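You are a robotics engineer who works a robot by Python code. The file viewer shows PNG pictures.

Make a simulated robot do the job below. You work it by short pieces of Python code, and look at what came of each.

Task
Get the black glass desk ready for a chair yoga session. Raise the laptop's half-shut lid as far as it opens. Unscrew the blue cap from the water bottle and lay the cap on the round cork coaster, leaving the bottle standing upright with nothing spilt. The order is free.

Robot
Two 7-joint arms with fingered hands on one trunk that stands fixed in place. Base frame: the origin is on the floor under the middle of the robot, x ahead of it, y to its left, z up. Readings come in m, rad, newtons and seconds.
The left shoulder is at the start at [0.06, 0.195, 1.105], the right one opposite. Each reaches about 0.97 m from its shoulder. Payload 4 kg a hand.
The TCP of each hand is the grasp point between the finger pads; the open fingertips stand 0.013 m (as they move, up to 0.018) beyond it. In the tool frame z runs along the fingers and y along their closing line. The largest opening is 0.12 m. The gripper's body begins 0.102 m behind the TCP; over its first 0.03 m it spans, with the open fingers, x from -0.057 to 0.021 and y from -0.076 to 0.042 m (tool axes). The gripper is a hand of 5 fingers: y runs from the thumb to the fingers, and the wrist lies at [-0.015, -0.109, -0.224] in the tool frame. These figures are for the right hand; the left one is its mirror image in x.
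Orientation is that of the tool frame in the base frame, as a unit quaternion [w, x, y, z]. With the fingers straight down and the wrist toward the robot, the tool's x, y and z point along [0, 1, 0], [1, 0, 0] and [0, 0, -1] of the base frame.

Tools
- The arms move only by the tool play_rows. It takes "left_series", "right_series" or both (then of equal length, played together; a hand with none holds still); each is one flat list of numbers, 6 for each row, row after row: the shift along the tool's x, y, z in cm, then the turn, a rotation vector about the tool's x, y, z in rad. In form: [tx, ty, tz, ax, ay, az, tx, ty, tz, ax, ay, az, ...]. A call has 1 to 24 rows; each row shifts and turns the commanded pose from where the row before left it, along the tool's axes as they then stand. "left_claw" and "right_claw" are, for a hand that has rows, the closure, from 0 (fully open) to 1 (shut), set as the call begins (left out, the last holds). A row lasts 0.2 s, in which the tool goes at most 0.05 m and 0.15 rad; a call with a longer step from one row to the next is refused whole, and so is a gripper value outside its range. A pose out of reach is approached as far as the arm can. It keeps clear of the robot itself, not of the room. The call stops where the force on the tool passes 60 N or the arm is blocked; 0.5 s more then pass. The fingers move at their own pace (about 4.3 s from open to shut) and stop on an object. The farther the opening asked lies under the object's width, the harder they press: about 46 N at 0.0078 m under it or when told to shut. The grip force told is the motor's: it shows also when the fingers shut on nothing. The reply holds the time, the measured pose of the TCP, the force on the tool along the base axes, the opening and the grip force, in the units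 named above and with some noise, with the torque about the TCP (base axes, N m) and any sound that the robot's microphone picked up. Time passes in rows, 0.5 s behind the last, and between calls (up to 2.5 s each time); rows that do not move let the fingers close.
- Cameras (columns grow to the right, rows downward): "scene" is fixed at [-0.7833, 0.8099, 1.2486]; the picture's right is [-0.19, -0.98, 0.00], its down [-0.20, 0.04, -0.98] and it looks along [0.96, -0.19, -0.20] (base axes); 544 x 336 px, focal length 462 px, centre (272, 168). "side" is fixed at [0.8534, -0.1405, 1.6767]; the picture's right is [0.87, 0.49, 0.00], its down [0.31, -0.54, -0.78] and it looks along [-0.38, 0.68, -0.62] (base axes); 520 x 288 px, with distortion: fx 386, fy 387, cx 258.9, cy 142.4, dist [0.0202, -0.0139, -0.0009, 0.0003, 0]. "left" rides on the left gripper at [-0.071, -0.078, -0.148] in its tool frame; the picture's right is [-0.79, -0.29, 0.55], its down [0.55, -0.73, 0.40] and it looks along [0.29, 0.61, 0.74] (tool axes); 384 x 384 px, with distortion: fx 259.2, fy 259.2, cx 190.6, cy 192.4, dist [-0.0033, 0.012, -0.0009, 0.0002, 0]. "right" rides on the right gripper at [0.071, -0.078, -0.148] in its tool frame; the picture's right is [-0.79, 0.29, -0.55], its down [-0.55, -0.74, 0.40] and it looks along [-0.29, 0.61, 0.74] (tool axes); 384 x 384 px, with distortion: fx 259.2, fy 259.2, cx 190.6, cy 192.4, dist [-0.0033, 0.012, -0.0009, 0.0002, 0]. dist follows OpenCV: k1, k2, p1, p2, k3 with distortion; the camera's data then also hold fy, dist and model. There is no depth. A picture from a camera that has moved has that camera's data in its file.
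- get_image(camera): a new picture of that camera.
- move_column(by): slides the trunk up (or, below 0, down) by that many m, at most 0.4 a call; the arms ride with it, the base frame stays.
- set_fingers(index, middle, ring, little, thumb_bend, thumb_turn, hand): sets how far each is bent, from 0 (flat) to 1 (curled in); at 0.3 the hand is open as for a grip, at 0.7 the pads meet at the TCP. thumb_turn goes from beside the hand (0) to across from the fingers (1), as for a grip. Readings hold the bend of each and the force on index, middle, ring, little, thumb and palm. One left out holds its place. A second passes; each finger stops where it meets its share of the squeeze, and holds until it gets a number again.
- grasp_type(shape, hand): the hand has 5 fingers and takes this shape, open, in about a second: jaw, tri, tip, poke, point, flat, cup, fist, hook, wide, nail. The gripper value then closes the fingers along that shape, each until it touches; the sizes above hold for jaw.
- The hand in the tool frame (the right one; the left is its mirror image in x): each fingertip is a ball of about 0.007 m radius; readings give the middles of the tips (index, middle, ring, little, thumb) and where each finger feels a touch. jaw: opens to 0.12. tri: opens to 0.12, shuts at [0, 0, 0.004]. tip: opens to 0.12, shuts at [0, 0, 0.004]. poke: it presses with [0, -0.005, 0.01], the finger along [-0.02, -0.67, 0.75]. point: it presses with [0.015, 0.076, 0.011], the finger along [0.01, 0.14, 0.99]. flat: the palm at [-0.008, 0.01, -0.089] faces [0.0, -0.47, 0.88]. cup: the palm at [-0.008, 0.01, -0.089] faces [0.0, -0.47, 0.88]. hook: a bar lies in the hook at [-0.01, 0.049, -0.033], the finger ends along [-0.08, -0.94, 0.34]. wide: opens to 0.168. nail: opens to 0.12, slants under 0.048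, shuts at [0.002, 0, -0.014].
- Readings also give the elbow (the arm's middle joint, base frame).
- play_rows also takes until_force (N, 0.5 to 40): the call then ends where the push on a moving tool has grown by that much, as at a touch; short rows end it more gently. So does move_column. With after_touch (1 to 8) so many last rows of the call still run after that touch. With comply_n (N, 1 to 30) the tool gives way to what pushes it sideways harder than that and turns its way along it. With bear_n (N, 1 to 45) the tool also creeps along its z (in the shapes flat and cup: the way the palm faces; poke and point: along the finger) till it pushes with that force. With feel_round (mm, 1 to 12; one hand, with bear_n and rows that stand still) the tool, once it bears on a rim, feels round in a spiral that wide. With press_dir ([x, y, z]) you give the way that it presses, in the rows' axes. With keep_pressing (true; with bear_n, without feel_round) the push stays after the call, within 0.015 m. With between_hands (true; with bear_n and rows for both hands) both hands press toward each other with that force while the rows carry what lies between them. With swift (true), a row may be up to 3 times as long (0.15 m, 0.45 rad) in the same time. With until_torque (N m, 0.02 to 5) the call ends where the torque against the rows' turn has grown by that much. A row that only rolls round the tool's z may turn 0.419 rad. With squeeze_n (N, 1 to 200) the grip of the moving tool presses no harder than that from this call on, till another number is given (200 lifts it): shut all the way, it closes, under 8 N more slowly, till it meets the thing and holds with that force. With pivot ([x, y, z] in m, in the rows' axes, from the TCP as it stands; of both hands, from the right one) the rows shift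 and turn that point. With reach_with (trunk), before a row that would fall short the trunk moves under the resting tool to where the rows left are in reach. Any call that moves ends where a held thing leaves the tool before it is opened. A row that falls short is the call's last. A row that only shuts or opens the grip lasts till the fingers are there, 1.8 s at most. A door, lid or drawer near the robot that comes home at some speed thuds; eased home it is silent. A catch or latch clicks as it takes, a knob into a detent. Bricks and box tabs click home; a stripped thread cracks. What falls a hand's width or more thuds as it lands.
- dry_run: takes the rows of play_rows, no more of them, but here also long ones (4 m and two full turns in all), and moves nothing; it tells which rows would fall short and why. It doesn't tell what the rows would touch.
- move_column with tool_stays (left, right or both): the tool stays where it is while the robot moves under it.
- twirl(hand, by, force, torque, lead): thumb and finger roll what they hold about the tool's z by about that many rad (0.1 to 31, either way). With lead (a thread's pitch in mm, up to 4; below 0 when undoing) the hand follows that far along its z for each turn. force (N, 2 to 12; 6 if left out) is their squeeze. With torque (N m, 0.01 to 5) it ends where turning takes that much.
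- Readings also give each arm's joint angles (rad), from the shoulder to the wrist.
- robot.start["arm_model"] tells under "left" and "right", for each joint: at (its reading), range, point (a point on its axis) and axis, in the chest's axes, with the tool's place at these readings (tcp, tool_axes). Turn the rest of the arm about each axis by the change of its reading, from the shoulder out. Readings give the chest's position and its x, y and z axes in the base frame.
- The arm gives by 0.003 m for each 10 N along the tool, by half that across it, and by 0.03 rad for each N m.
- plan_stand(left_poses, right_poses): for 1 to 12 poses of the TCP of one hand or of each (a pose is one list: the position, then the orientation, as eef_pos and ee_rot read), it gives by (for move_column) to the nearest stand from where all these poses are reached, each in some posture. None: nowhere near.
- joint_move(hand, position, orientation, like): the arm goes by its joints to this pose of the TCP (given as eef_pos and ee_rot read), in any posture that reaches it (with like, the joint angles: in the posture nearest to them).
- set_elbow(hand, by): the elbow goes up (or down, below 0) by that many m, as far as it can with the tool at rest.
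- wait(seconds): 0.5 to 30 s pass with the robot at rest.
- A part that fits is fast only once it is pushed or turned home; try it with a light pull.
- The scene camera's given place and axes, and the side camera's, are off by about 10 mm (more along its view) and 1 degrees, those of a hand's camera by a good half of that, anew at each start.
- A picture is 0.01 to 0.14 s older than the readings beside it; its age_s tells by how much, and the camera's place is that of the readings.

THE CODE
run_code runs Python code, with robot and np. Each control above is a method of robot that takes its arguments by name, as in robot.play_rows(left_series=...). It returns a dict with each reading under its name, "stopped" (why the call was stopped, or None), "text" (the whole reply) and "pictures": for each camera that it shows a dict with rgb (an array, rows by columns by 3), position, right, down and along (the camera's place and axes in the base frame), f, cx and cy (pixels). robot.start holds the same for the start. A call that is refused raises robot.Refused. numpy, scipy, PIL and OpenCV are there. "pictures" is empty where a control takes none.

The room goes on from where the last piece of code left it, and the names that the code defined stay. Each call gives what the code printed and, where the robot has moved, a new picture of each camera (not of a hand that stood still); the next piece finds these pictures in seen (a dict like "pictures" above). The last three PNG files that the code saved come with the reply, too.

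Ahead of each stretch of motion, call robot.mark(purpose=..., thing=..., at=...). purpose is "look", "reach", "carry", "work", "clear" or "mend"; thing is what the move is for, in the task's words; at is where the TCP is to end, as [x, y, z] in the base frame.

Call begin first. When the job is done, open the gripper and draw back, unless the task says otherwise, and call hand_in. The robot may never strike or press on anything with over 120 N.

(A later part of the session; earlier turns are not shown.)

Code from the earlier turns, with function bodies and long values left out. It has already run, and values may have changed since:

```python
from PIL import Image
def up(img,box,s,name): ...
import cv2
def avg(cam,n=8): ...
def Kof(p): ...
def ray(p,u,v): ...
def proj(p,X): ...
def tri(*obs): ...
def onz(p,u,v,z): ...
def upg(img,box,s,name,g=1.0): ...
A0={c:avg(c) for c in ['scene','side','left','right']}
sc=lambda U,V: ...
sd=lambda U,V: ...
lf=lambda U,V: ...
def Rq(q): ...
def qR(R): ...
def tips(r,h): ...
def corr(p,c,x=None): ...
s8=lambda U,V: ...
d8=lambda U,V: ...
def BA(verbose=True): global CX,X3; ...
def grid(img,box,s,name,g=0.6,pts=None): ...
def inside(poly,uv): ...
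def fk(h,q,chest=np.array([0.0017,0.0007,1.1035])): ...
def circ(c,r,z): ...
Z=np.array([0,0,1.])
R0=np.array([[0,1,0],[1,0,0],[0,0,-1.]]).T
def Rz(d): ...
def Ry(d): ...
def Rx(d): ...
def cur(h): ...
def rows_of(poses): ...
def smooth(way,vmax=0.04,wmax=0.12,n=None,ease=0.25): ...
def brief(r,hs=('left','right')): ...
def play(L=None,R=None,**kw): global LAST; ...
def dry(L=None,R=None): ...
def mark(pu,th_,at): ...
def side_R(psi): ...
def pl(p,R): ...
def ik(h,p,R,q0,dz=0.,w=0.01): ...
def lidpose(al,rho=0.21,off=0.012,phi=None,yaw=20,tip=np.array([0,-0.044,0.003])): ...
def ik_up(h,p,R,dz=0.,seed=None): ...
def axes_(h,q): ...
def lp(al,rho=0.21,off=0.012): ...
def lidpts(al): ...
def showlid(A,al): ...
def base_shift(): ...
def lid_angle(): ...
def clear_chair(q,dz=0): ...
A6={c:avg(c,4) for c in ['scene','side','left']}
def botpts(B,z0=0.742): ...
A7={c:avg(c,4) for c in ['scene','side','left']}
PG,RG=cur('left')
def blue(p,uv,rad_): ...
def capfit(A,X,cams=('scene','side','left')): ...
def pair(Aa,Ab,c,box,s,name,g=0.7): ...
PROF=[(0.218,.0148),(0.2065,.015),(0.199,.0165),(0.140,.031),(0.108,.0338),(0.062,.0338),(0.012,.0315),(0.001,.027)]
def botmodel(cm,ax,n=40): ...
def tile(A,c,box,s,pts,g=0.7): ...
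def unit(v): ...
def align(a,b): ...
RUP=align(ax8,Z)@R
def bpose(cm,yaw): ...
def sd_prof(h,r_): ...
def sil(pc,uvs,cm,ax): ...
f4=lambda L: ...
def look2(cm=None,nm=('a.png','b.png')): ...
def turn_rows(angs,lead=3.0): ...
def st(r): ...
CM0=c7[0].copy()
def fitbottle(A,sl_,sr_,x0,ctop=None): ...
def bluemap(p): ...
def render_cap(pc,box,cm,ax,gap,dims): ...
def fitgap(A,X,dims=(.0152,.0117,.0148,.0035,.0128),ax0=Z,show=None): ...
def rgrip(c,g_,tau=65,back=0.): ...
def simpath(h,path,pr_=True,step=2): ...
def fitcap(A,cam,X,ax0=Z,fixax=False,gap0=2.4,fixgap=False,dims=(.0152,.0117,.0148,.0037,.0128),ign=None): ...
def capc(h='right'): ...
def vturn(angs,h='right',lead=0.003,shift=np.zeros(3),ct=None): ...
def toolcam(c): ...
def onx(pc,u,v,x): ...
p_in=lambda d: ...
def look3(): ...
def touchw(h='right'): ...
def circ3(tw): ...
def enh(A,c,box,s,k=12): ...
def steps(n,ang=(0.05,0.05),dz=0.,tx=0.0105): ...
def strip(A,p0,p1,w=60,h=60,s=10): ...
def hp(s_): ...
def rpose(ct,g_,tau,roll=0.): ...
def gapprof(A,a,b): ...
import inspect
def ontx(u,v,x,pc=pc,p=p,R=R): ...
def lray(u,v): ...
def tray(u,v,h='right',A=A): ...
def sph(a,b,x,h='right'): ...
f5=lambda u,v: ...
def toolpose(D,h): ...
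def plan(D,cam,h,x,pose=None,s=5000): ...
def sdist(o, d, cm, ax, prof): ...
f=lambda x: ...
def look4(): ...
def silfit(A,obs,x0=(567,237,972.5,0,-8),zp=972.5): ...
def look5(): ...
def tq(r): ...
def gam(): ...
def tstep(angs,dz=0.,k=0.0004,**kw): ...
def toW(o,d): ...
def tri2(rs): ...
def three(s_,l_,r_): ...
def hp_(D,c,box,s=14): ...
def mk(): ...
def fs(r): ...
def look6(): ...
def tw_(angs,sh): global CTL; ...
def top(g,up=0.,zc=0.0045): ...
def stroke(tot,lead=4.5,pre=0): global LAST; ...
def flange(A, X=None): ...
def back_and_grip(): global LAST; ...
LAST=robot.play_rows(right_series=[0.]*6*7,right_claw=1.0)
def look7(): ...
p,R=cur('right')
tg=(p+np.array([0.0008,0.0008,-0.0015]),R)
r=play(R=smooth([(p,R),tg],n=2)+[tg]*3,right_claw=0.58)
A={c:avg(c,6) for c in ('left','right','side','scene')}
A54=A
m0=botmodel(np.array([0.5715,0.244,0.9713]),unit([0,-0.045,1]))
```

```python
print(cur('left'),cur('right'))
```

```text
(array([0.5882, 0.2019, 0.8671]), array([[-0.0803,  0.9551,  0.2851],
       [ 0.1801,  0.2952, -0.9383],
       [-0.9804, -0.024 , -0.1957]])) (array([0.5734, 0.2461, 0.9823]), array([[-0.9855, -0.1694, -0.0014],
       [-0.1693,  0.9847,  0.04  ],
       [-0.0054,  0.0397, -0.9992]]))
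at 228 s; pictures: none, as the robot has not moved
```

```python
A60={c:avg(c,6) for c in ('scene','side','left','right')}
ims=[Image.fromarray((255*(np.clip(A60[c]['rgb'],0,255)/255)**0.75).astype(np.uint8)) for c in ('scene','side','left','right')]
W=Image.new('RGB',(1088+1040,672+768))
W.paste(ims[0].resize((1088,672),Image.BICUBIC),(0,0));W.paste(ims[1].resize((1040,576),Image.BICUBIC),(1088,0))
W.paste(ims[2].resize((768,768),Image.BICUBIC),(0,672));W.paste(ims[3].resize((768,768),Image.BICUBIC),(1088,672))
W.save('all.png')
brief(LAST)
print(PROF)
```

```text
t 228.2 stopped None
  left {'eef_pos': [0.5882, 0.2019, 0.8671], 'ee_rot': [0.505, 0.453, 0.627, -0.384], 'wrist_force': [0.2, 0.7, 9.0], 'mean force': [-0.22, 0.0, 8.55], 'torque': [0.15, 0.11, -0.02], 'grip_width': 0.0103, 'finger_force': 27.2, 'bend': [0.73, 0.74, 0.72, 0.65, 0.62, 1.0], 'finger forces': [28.6, 0.0, 4.6, 5.2, 41.3, 0.0], 'fingertips': [[-0.0046, -0.0023, 0.0004], [0.0093, -0.008, 0.0007], [0.0264, -0.0008, -0.0003], [0.043, 0.0177, -0.0152], [-0.0001, -0.0206, 0.0019]], 'touch': [[-0.0105, 0.0254, -0.0539], None, [0.0338, 0.0245, -0.0289], [0.0439, 0.0212, -0.024], [-0.0006, -0.0333, -0.0466]], 'joint angles': [1.059, 0.52, 0.714, 2.316, -1.169, -0.716, 1.41], 'elbow': [0.1816, 0.447, 1.1708]}
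  right {'eef_pos': [0.5734, 0.2461, 0.9823], 'ee_rot': [0.001, -0.085, 0.996, 0.02], 'wrist_force': [0.8, -0.2, 0.2], 'mean force': [-0.22, 0.19, -0.05], 'torque': [-0.03, 0.01, -0.03], 'grip_width': 0.0507, 'finger_force': 0.0, 'bend': [0.53, 0.93, 0.95, 0.96, 0.53, 1.0], 'finger forces': [0.1, 0.1, 0.0, 0.1, 0.0, 0.0], 'fingertips': [[0.0005, 0.0319, 0.0056], [-0.0081, -0.0069, -0.0561], [-0.0236, -0.01, -0.0661], [-0.0367, -0.0106, -0.0734], [0.0004, -0.0329, 0.0038]], 'joint angles': [-0.719, 0.998, -0.007, 0.719, 0.332, 1.299, -1.079], 'elbow': [0.2976, -0.0543, 1.1726]}
   {"right joints allow a turn about the tool's z of": [2.443, -0.175], 'chest position': [0.0017, 0.0015, 0.9519]} | clock: 228.2 | chest axes: [[1.0, 0.0, -0.0015], [0.0, 1.0, -0.0014], [0.0015, 0.0014, 1.0]]
[(0.218, 0.0148), (0.2065, 0.015), (0.199, 0.0165), (0.14, 0.031), (0.108, 0.0338), (0.062, 0.0338), (0.012, 0.0315), (0.001, 0.027)]
at 228 s; pictures: none, as the robot has not moved
```

View all.png

```text
The path all.png is not an absolute path, it should start with `/`. Maybe you meant /all.png?
```

```python
import os
print(os.getcwd(),os.path.abspath('all.png'))
W.resize((1596,1080),Image.LANCZOS).save('ov60.png')
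```

```text
/workdir/runs/start0 /workdir/runs/start0/all.png
at 228 s; pictures: ov60.png
```

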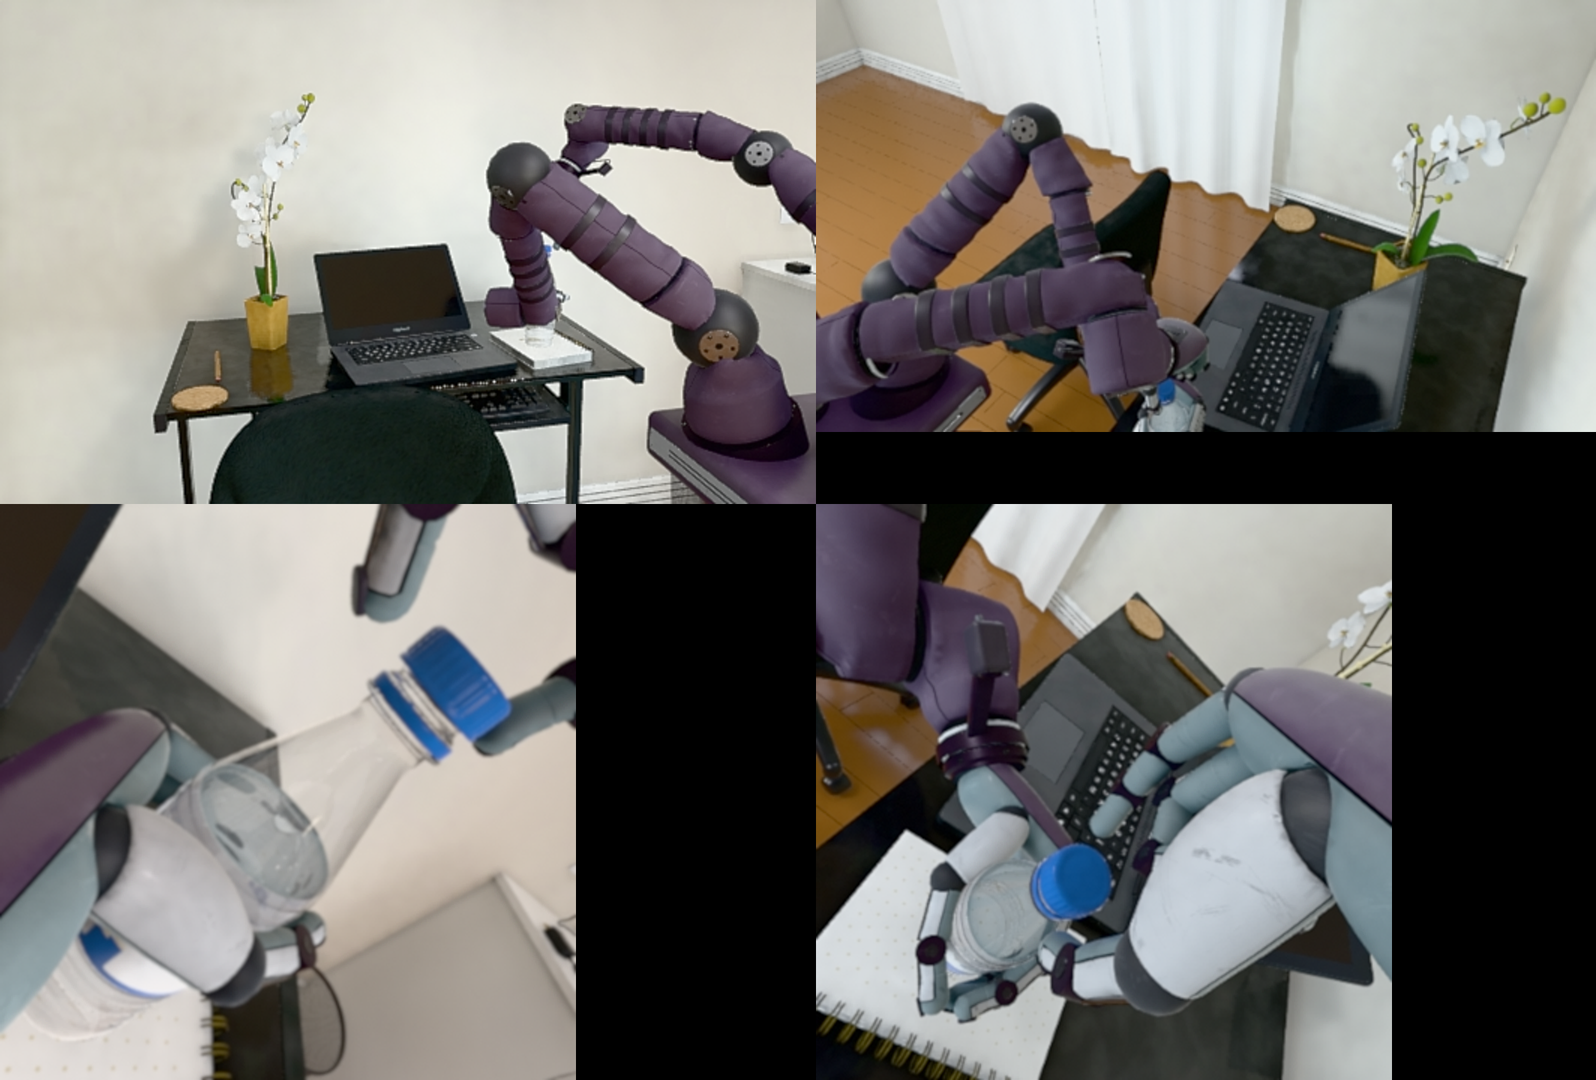

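```python
pr,Rr_=cur('right')
wayR=[(pr,Rr_),(pr+np.array([-0.012,-0.002,0.028]),Rz(-3)@Rr_),(np.array([0.50,0.13,1.05]),Rz(65)@R0),(np.array([0.47,-0.04,1.03]),Rz(30)@R0)]
pathR=smooth(wayR,0.04,0.13)
print(len(pathR));print(dry(R=pathR));simpath('right',pathR,True,2)
print(A54.keys() if hasattr(A54,'keys') else A54)
print(PG,RG,CM0)
```

```text
15
every row is in reach
right fingertips at the last pose, as now bent (base frame): [[0.498, -0.024, 1.026], [0.468, -0.05, 1.087], [0.474, -0.066, 1.097], [0.48, -0.077, 1.105], [0.442, -0.057, 1.027]]
0 [0.573 0.246 0.982] [-0.72  1.01 -0.    0.7   0.33  1.3  -1.08] 0.0 [ 0.3  -0.05  1.17]
2 [0.566 0.245 1.002] [-0.74  0.97 -0.02  0.72  0.33  1.3  -1.03] 0.0 [ 0.29 -0.06  1.18]
4 [0.537 0.218 1.033] [-0.84  0.75 -0.13  1.03  0.33  1.13 -0.87] 0.0 [ 0.24 -0.09  1.24]
6 [0.512 0.165 1.047] [-0.97  0.54 -0.28  1.34  0.27  0.98 -0.67] 0.0 [ 0.19 -0.13  1.28]
8 [0.493 0.105 1.05 ] [-1.13  0.36 -0.44  1.6   0.13  0.84 -0.42] 0.0 [ 0.14 -0.18  1.3 ]
10 [0.479 0.04  1.046] [-1.29  0.17 -0.59  1.84 -0.13  0.74 -0.07] 0.0 [ 0.11 -0.24  1.3 ]
12 [ 0.471 -0.02   1.035] [-1.32 -0.01 -0.62  2.04 -0.47  0.72  0.31] 0.0 [ 0.09 -0.3   1.29]
14 [ 0.47 -0.04  1.03] [-1.3  -0.06 -0.61  2.1  -0.57  0.73  0.42] 0.0 [ 0.08 -0.31  1.28]
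dict_keys(['left', 'right', 'side', 'scene'])
[0.596  0.785  0.8562] [[ 0.0067 -0.379   0.9254]
 [ 0.0028  0.9254  0.379 ]
 [-1.      0.      0.0072]] [0.5712 0.7716 0.9529]
at 228 s; pictures: scene, side
```

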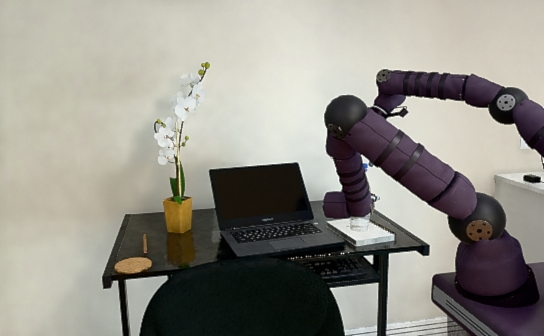

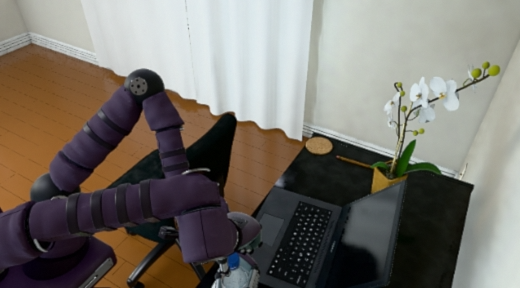

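```python
wayR=[(pr,Rr_),(pr+np.array([-0.012,-0.002,0.028]),Rz(-3)@Rr_),(np.array([0.515,0.14,1.04]),Rz(65)@R0),(np.array([0.50,0.0,1.02]),Rz(30)@R0)]
pathR=smooth(wayR,0.04,0.13)
print(dry(R=pathR))
mark('clear','blue cap',wayR[-1][0])
r=play(R=pathR);brief(r)
```

```text
every row is in reach
right fingertips at the last pose, as now bent (base frame): [[0.528, 0.016, 1.016], [0.498, -0.01, 1.077], [0.504, -0.026, 1.087], [0.509, -0.037, 1.095], [0.472, -0.016, 1.017]]
t 231.3 stopped None
  left {'eef_pos': [0.5881, 0.2016, 0.8673], 'ee_rot': [0.504, 0.452, 0.627, -0.385], 'wrist_force': [0.4, 0.1, 8.7], 'torque': [0.12, 0.23, 0.02], 'grip_width': 0.0103, 'finger_force': 28.1, 'bend': [0.73, 0.74, 0.72, 0.65, 0.62, 1.0], 'finger forces': [27.6, 0.1, 4.6, 5.0, 41.6, 0.0], 'fingertips': [[-0.0046, -0.0023, 0.0004], [0.0093, -0.008, 0.0007], [0.026, -0.0018, -0.0016], [0.043, 0.0177, -0.0152], [0.0013, -0.0213, 0.0022]], 'touch': [[-0.0099, 0.0251, -0.053], None, [0.032, 0.0239, -0.0314], [0.0449, 0.0207, -0.0247], [0.0, -0.0326, -0.0478]], 'joint angles': [1.059, 0.52, 0.714, 2.314, -1.171, -0.714, 1.415], 'elbow': [0.1791, 0.4459, 1.17]}
  right {'eef_pos': [0.4989, 0.0003, 1.0205], 'ee_rot': [-0.001, 0.498, 0.867, 0.002], 'wrist_force': [0.3, 0.3, -0.3], 'torque': [-0.02, 0.03, -0.04], 'grip_width': 0.0507, 'finger_force': 0.1, 'bend': [0.53, 0.93, 0.95, 0.96, 0.53, 1.0], 'finger forces': [0.0, 0.0, 0.0, 0.0, 0.0, 0.0], 'fingertips': [[0.0005, 0.0319, 0.0056], [-0.0081, -0.0069, -0.0561], [-0.0236, -0.01, -0.0661], [-0.0367, -0.0106, -0.0734], [0.0004, -0.0329, 0.0038]], 'joint angles': [-1.545, 0.187, -0.932, 1.957, -0.272, 0.639, 0.216], 'elbow': [0.0905, -0.23, 1.3033]}
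   {"right joints allow a turn about the tool's z of": [1.047, -2.269], 'chest position': [0.0007, -0.0006, 0.952]} | clock: 231.3 | chest axes: [[1.0, 0.0, -0.0008], [0.0, 1.0, -0.0007], [0.0008, 0.0007, 1.0]]
at 231 s; pictures: scene, right, side
```

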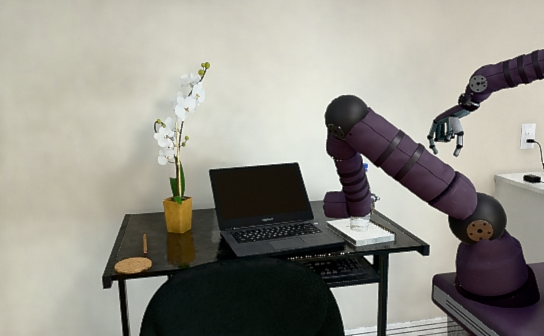

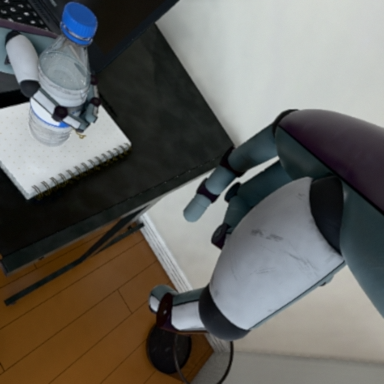

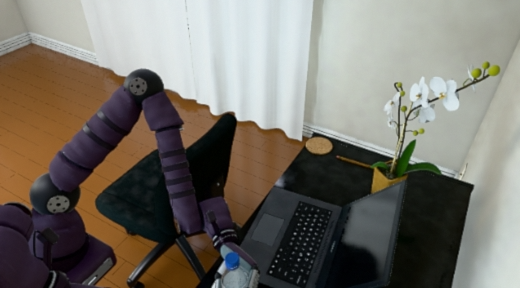

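```python
A61={c:avg(c,8) for c in ('scene','side','left','right')}
cmw=np.array([0.571,0.244,0.9713]);axw=unit(np.array([0,-0.04,1]))
pts=botmodel(cmw,axw)
t1=tile(A61,'right',(0,0,140,170),5,pts);t2=tile(A61,'scene',(325,150,405,250),8,pts);t3=tile(A61,'left',(0,0,384,384),2,pts);t4=tile(A61,'side',(200,230,270,288),8,pts)
W=Image.new('RGB',(700+640+768,850+470))
W.paste(Image.fromarray(t1),(0,0));W.paste(Image.fromarray(t2),(700,0));W.paste(Image.fromarray(t3),(1340,0));W.paste(Image.fromarray(t4),(0,850))
W.save('b61.png')
print(capfit(A61,cmw+0.007*Z,('right','side','left')))
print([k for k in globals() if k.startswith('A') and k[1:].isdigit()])
```

```text
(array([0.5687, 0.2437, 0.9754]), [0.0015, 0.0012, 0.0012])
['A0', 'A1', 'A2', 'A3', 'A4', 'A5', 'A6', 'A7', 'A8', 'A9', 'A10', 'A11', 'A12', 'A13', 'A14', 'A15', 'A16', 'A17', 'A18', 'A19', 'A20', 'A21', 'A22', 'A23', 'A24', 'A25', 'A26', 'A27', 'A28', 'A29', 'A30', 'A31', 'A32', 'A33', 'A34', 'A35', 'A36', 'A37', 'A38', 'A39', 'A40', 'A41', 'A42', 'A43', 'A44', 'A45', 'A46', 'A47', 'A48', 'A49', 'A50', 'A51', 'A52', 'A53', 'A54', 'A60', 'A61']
at 231 s; pictures: none, as the robot has not moved
```

View /workdir/runs/start0/b61.png

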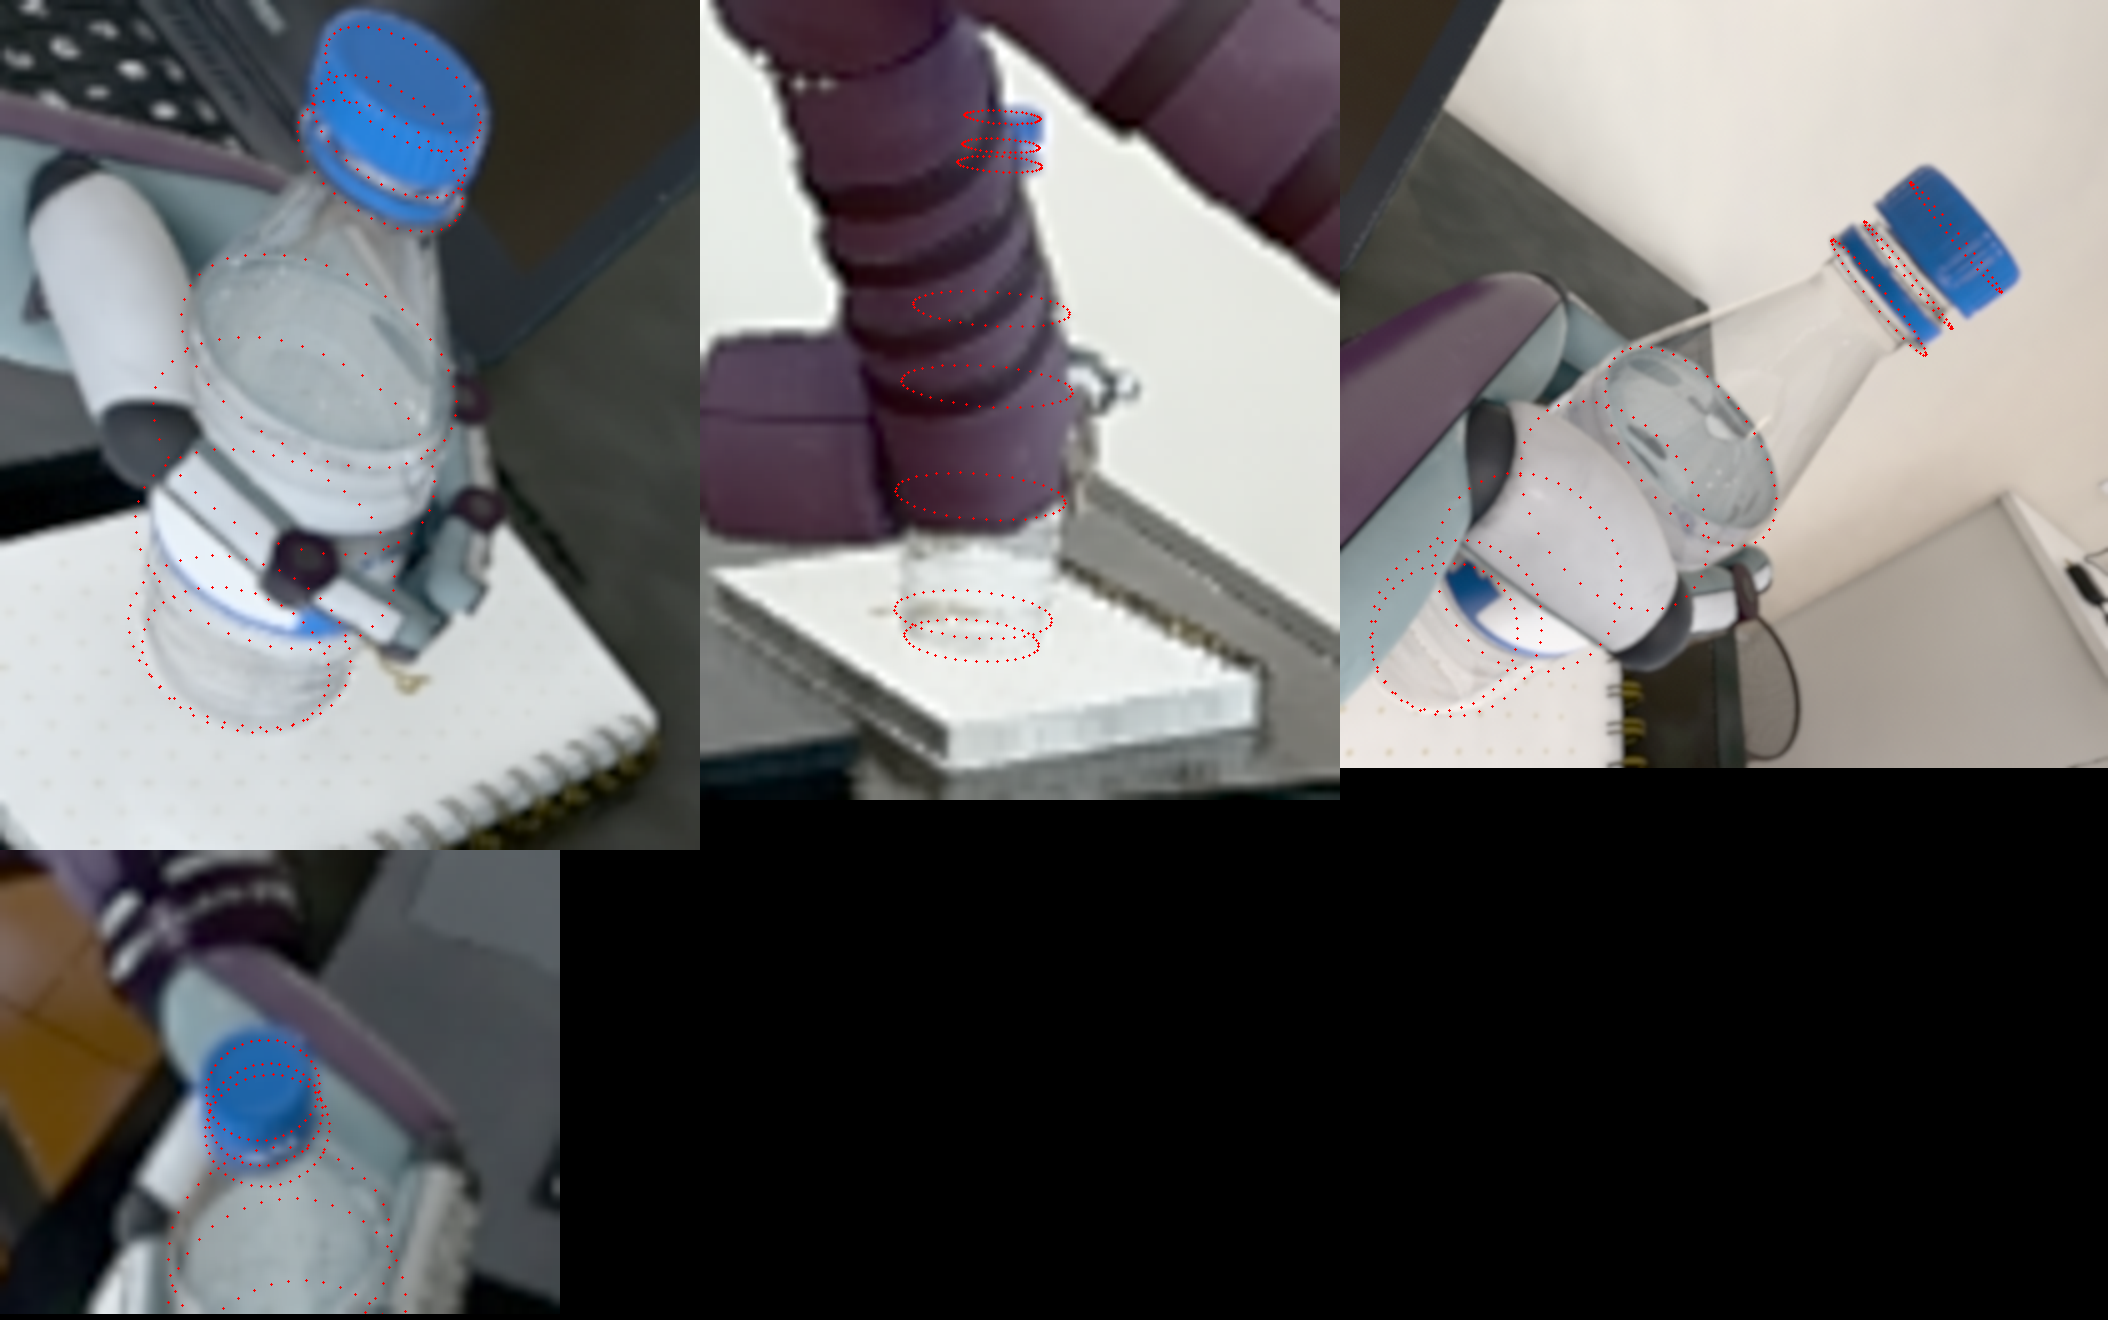

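```python
for k in ('A6','A7','A8','A9','A10','A11'):
    D=globals()[k];print(k,list(D.keys()), toolpose(D,'left')[0].round(3) if 'left' in D else None)
def unwrap(D,c,cm,ax,r_=0.0335,h=(0.03,0.13)):
    p=corr(D[c],c);ax=unit(ax);e1=unit(np.array([1,0,0])-ax*ax[0]);e2=np.cross(ax,e1)
    th=np.radians(np.arange(0,360,0.4));hs=np.linspace(h[1],h[0],300)
    P=cm+(hs[:,None,None]-0.2093)*ax+r_*(np.cos(th)[None,:,None]*e1+np.sin(th)[None,:,None]*e2)
    uv=proj(p,P.reshape(-1,3)).reshape(len(hs),len(th),2).astype(np.float32)
    im=cv2.remap(np.clip(D[c]['rgb'],0,255).astype(np.uint8),uv[...,0],uv[...,1],cv2.INTER_CUBIC)
    n=np.cos(th)[None,:,None]*e1+np.sin(th)[None,:,None]*e2
    vis=((p['position']-P)*n).sum(-1)>0
    im=(im*np.where(vis,1,0.4)[...,None]).astype(np.uint8)
    for d in range(0,360,30): cv2.putText(im,str(d),(int(d/0.4),12),0,0.4,(255,0,0));cv2.line(im,(int(d/0.4),14),(int(d/0.4),24),(255,0,0))
    return im
rows=[unwrap(A6,'left',CM0,Z),unwrap(A7,'left',CM0,Z),unwrap(A0,'scene',CM0,Z),unwrap(A61,'left',cmw,axw),unwrap(A61,'right',cmw,axw)]
Image.fromarray(np.vstack(rows)).save('unw.png')
```

```text
A6 ['scene', 'side', 'left'] [0.598 0.782 1.008]
A7 ['scene', 'side', 'left'] [0.596 0.781 0.857]
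A8 ['scene', 'side', 'left'] [0.595 0.783 0.857]
A9 ['scene', 'side', 'left', 'right'] [0.553 0.128 0.902]
A10 ['scene', 'side', 'left', 'right'] [0.56  0.13  0.903]
A11 ['left', 'right'] [0.56  0.13  0.903]
at 231 s; pictures: unw.png
```

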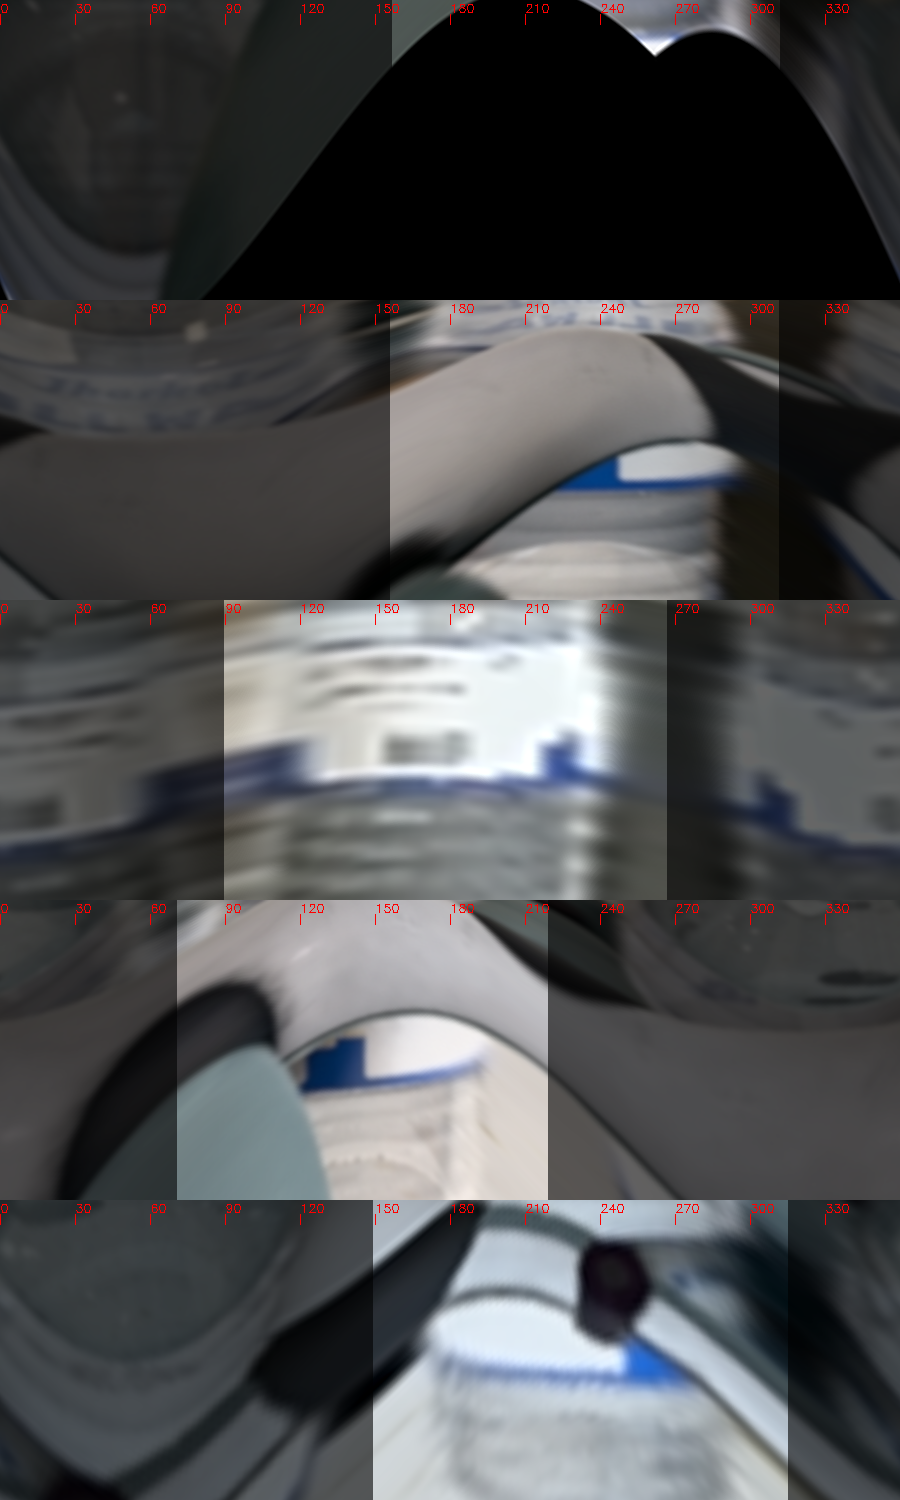

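```python
pl,Rl=toolpose(A61,'left')
print(pl,cur('left')[0])
pl=(pl+cur('left')[0])/2
Al=align(axw,Z)
def lpose(cm,yaw,A_=None):
    M=Rz(yaw)@(Al if A_ is None else A_);return np.array(cm)+M@(pl-cmw),M@Rl
wayL=[(pl,Rl),lpose(cmw+[0,0.012,0.03],1),lpose((0.575,0.42,1.018),42),lpose((0.568,0.68,1.012),84),lpose(CM0+[0,-0.008,0.035],96),lpose(CM0+[0,0,0.014],97)]
pathL=smooth(wayL,0.036,0.125,n=24,ease=0.22)
rw=np.array(rows_of(pathL)).reshape(-1,6);print(np.linalg.norm(rw[:,:3],axis=1).round(1),np.linalg.norm(rw[:,3:],axis=1).round(2))
print(dry(L=pathL));simpath('left',pathL,True,2)
cmt=Rl.T@(cmw-pl)
print(np.array([p_+R_@cmt for p_,R_ in pathL]).round(3))
```

```text
[0.588  0.2013 0.8676] [0.5881 0.2016 0.8673]
[0.3 1.  1.7 2.1 2.6 3.  3.1 3.2 3.5 3.5 3.5 3.5 3.5 3.5 3.5 3.5 3.5 3.5 3.5 3.  2.3 1.6 1.  0.3] [0.   0.01 0.02 0.08 0.1  0.12 0.12 0.12 0.12 0.11 0.1  0.09 0.09 0.09 0.08 0.08 0.08 0.08 0.08 0.07 0.05 0.02 0.01 0.  ]
every row is in reach
left fingertips at the last pose, as now bent (base frame): [[0.621, 0.793, 0.86], [0.62, 0.786, 0.846], [0.614, 0.789, 0.83], [0.592, 0.8, 0.814], [0.628, 0.775, 0.855]]
0 [0.588 0.201 0.867] [ 1.06  0.52  0.71  2.32 -1.17 -0.71  1.42] 0.0 [0.18 0.45 1.17] [0.156 0.85  0.148]
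2 [0.588 0.204 0.881] [ 1.07  0.49  0.73  2.32 -1.19 -0.72  1.47] 0.0 [0.17 0.44 1.18] [0.163 0.862 0.154]
4 [0.592 0.227 0.905] [ 1.11  0.43  0.75  2.33 -1.12 -0.76  1.52] 0.0 [0.16 0.43 1.19] [0.161 0.878 0.156]
6 [0.604 0.281 0.912] [ 1.1   0.35  0.73  2.35 -0.83 -0.79  1.4 ] 0.0 [0.15 0.42 1.21] [0.146 0.88  0.148]
8 [0.615 0.343 0.915] [ 1.06  0.3   0.69  2.33 -0.52 -0.81  1.26] 0.0 [0.15 0.4  1.22] [0.141 0.882 0.146]
10 [0.619 0.413 0.916] [ 1.04  0.29  0.65  2.27 -0.27 -0.83  1.15] 0.0 [0.15 0.4  1.23] [0.135 0.881 0.14 ]
12 [0.618 0.483 0.915] [ 1.04  0.31  0.6   2.19 -0.1  -0.84  1.07] 0.0 [0.15 0.41 1.22] [0.125 0.879 0.128]
14 [0.618 0.553 0.914] [ 1.03  0.34  0.56  2.07  0.04 -0.83  1.  ] 0.0 [0.15 0.41 1.21] [0.116 0.876 0.118]
16 [0.617 0.624 0.913] [ 1.02  0.4   0.51  1.92  0.19 -0.82  0.91] 0.0 [0.16 0.43 1.2 ] [0.112 0.873 0.112]
18 [0.616 0.694 0.91 ] [ 0.99  0.47  0.46  1.74  0.34 -0.79  0.8 ] 0.0 [0.18 0.44 1.18] [0.117 0.87  0.115]
20 [0.616 0.758 0.899] [ 0.97  0.57  0.41  1.53  0.47 -0.79  0.68] 0.0 [0.2  0.45 1.15] [0.125 0.859 0.122]
22 [0.616 0.79  0.878] [ 0.96  0.66  0.39  1.41  0.51 -0.8   0.65] 0.0 [0.21 0.46 1.13] [0.12  0.838 0.114]
24 [0.615 0.794 0.865] [ 0.97  0.69  0.39  1.4   0.49 -0.81  0.66] 0.0 [0.22 0.47 1.12] [0.112 0.825 0.105]
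[[0.571 0.244 0.971]
 [0.571 0.245 0.974]
 [0.571 0.248 0.984]
 [0.571 0.254 0.999]
 [0.571 0.274 1.006]
 [0.572 0.298 1.01 ]
 [0.573 0.323 1.013]
 [0.574 0.348 1.015]
 [0.575 0.375 1.017]
 [0.576 0.403 1.018]
 [0.574 0.434 1.018]
 [0.572 0.465 1.018]
 [0.57  0.495 1.017]
 [0.569 0.526 1.017]
 [0.568 0.557 1.016]
 [0.567 0.588 1.015]
 [0.567 0.619 1.014]
 [0.567 0.651 1.013]
 [0.568 0.682 1.012]
 [0.569 0.713 1.008]
 [0.57  0.739 1.001]
 [0.571 0.758 0.992]
 [0.571 0.768 0.98 ]
 [0.571 0.771 0.97 ]
 [0.571 0.772 0.967]]
at 231 s; pictures: scene, side
```

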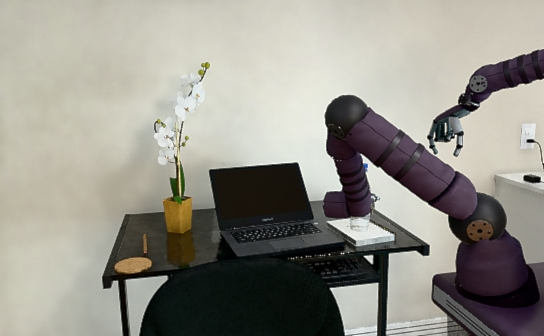

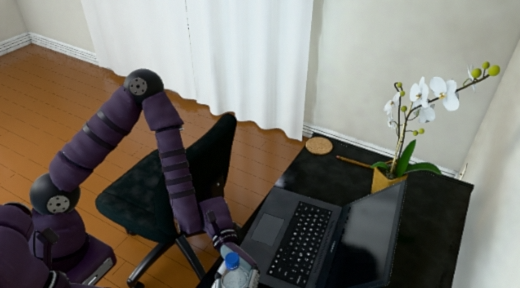

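```python
mark('carry','water bottle',lpose(CM0,97)[0])
r=play(L=pathL);brief(r,('left',))
A62={c:avg(c,8) for c in ('scene','side','left')}
p2,R2=toolpose(A62,'left');axt=Rl.T@axw
cm2=p2+R2@cmt;ax2=R2@axt;print(cm2,ax2)
pts=botmodel(cm2,ax2)
def box(A,c,X,w,h):
    u,v=proj(corr(A[c],c),X)[0];return (int(u-w/2),int(v-h/2),int(u-w/2)+w,int(v-h/2)+h)
def bview(A,cm,ax,name):
    pts=botmodel(cm,ax);mid=cm-0.1*ax
    t1=tile(A,'scene',box(A,'scene',mid,60,100),8,pts);t2=tile(A,'side',box(A,'side',mid,70,100),8,pts);t3=tile(A,'left',(0,0,384,384),2,pts)
    W=Image.new('RGB',(480+560+768,800));W.paste(Image.fromarray(t1),(0,0));W.paste(Image.fromarray(t2),(480,0));W.paste(Image.fromarray(t3),(1040,0));W.save(name)
bview(A62,cm2,ax2,'b62.png')
```

```text
t 236.6 stopped None
  left {'eef_pos': [0.6182, 0.7941, 0.8549], 'ee_rot': [0.641, -0.175, 0.739, 0.115], 'wrist_force': [-0.1, -0.9, -4.7], 'torque': [0.08, -0.21, -0.03], 'grip_width': 0.0093, 'finger_force': 27.9, 'bend': [0.73, 0.74, 0.72, 0.66, 0.62, 1.0], 'finger forces': [30.5, 0.0, 4.6, 5.2, 43.1, 0.0], 'fingertips': [[-0.0058, -0.0038, -0.0003], [0.0093, -0.008, 0.0007], [0.0261, -0.0025, -0.0021], [0.0436, 0.0161, -0.0154], [0.0013, -0.0213, 0.0022]], 'touch': [[-0.0114, 0.0253, -0.0536], None, [0.0309, 0.0246, -0.0325], [0.0471, 0.0259, -0.0353], [-0.0066, -0.0274, -0.0721]], 'joint angles': [0.951, 0.705, 0.37, 1.395, 0.482, -0.813, 0.691], 'elbow': [0.2203, 0.4661, 1.1128]}
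   {"left joints allow a turn about the tool's z of": [6.283, -4.538], 'chest position': [0.0024, 0.0023, 0.9523]} | clock: 236.6 | chest axes: [[1.0, 0.0, -0.0017], [0.0, 1.0, -0.0018], [0.0017, 0.0018, 1.0]]
[0.0494 0.7096 0.9172] [-0.059  -0.003   0.9983]
at 237 s; pictures: scene, left, side, b62.png
```

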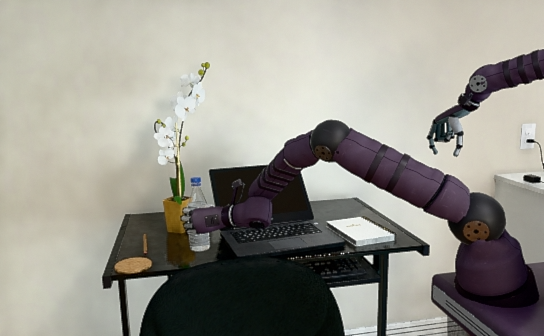

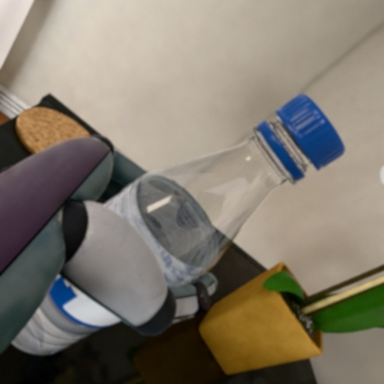

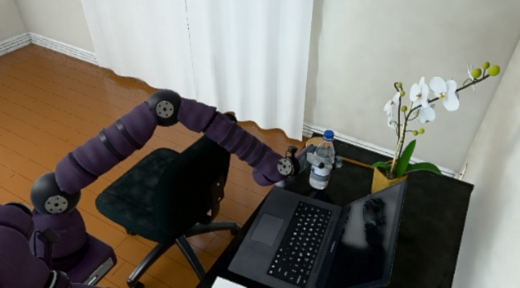

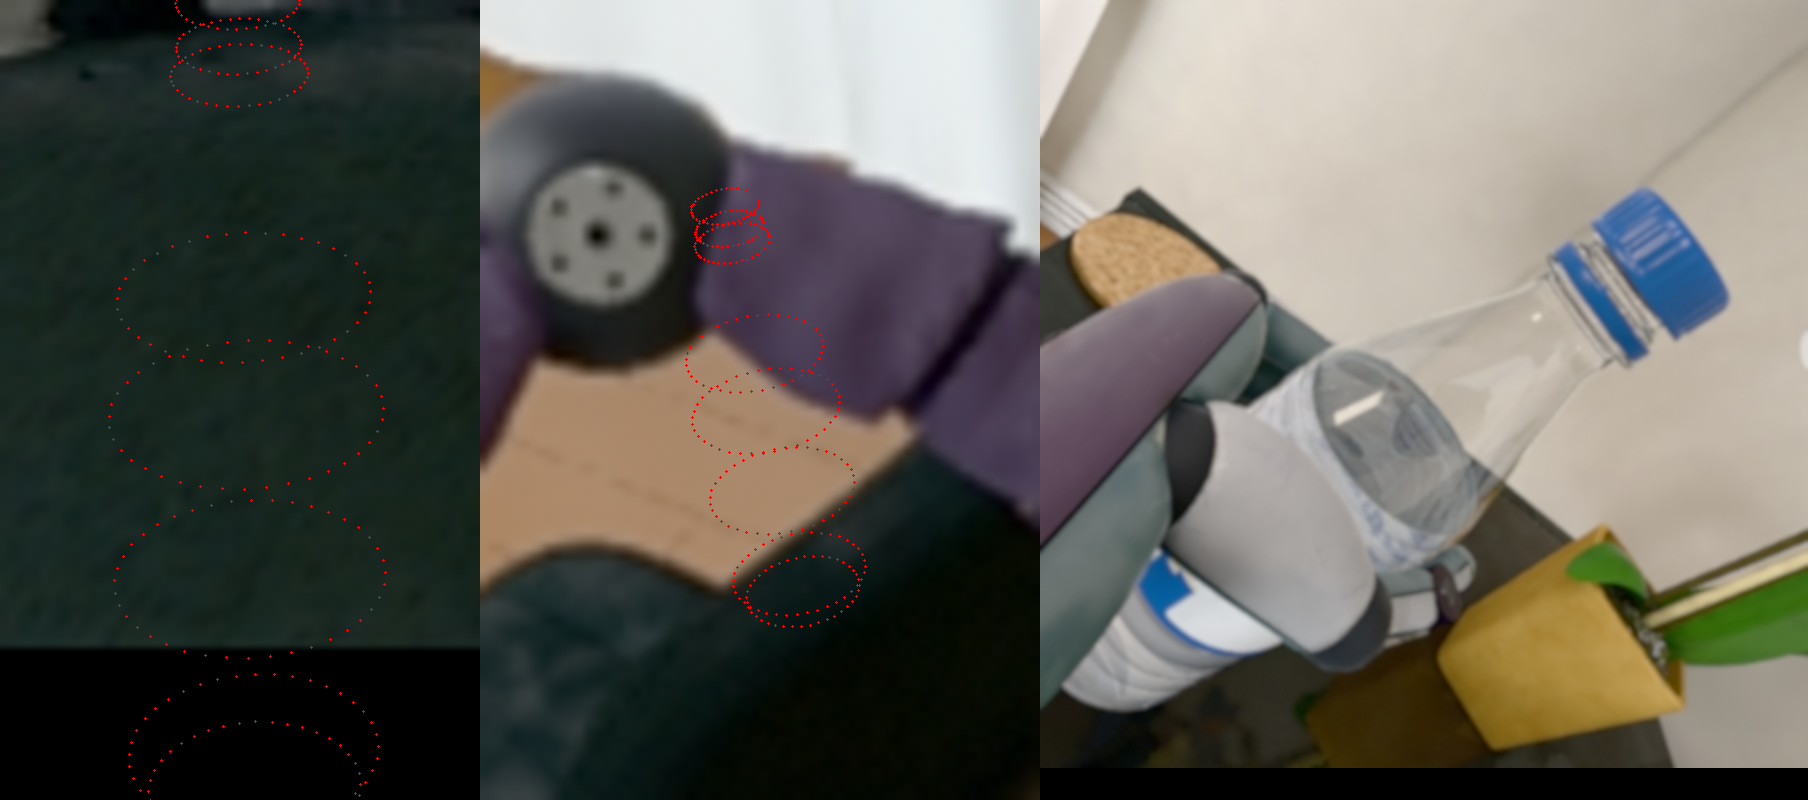

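```python
print(p2,cmt,cmw,pl,cur('left')[0],A62['left']['position'],seen['left']['position'])
```

```text
[0.0277 0.7511 0.8138] [-0.0928 -0.0068 -0.0651] [0.571  0.244  0.9713] [0.5881 0.2015 0.8674] [0.6182 0.7941 0.8549] [0.525  0.673  0.9518] [0.525  0.673  0.9518]
at 237 s; pictures: none, as the robot has not moved
```

```python
p2,R2=cur('left')
cm2=p2+R2@cmt;ax2=R2@axt;print(cm2,ax2)
bview(A62,cm2,ax2,'b62.png')
print(capfit(A62,cm2+0.007*Z))
```

```text
[0.5729 0.7726 0.9567] [-0.0103  0.0099  0.9999]
(array([0.5761, 0.768 , 0.9609]), [0.0017, 0.0012, 0.0007])
at 237 s; pictures: b62.png
```

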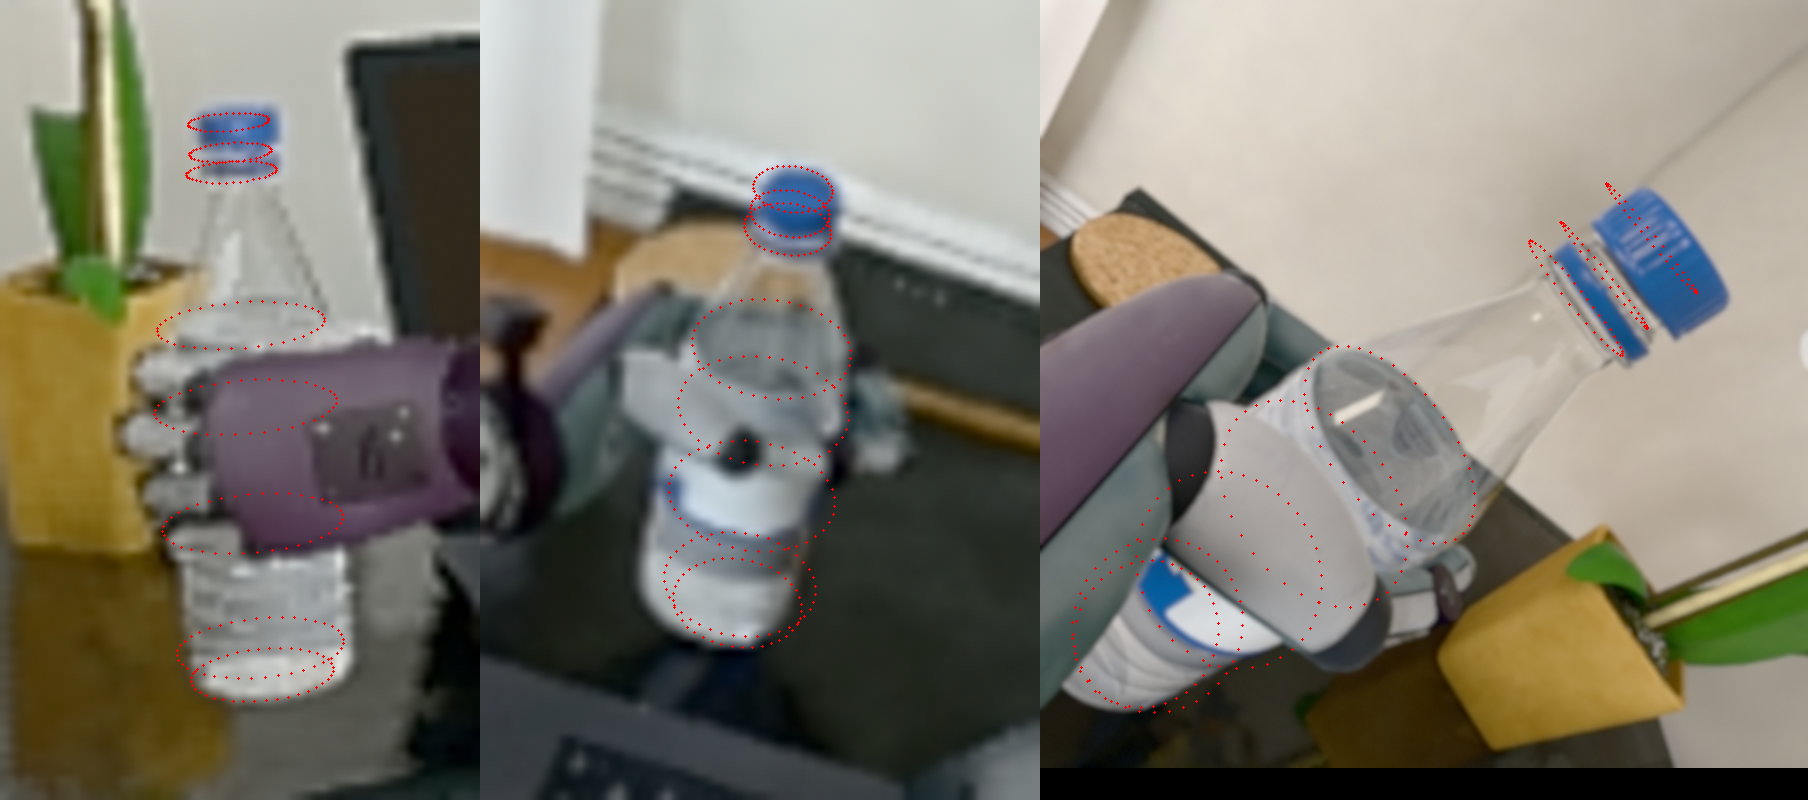

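```python
mid=cm2-0.1*ax2;b1=box(A62,'scene',mid,60,100);b2=box(A62,'side',mid,70,100)
obs=[('scene',b1[0]+u/8,b1[1]+v/8) for u,v in((198,128),(280,125),(186,645),(353,640))]
obs+=[('side',b2[0]+(u-480)/8,b2[1]+v/8) for u,v in((761,205),(840,207),(641,570),(802,590))]
obs+=[('left',(u-1040)/2,v/2) for u,v in((1551,258),(1638,360),(1335,350),(1479,520),(1165,701))]
cm3,ax3=silfit(A62,obs,x0=(576,768,954.5,10,0),zp=954.5);print(cm3,ax3,np.degrees(np.arccos(ax3[2])),'base',cm3-0.2093*ax3)
bview(A62,cm3,ax3,'b62.png')
```

```text
[ 0.4  0.3 -0.4 -0.2  0.4 -0.3  0.7  0.7 -0.8 -0.9 -0.3  0.1 -0.3 -0.4]
[0.5772 0.7699 0.9538] [0.0605 0.0067 0.9981] 3.4904691943364585 base [0.5646 0.7685 0.7449]
at 237 s; pictures: b62.png
```

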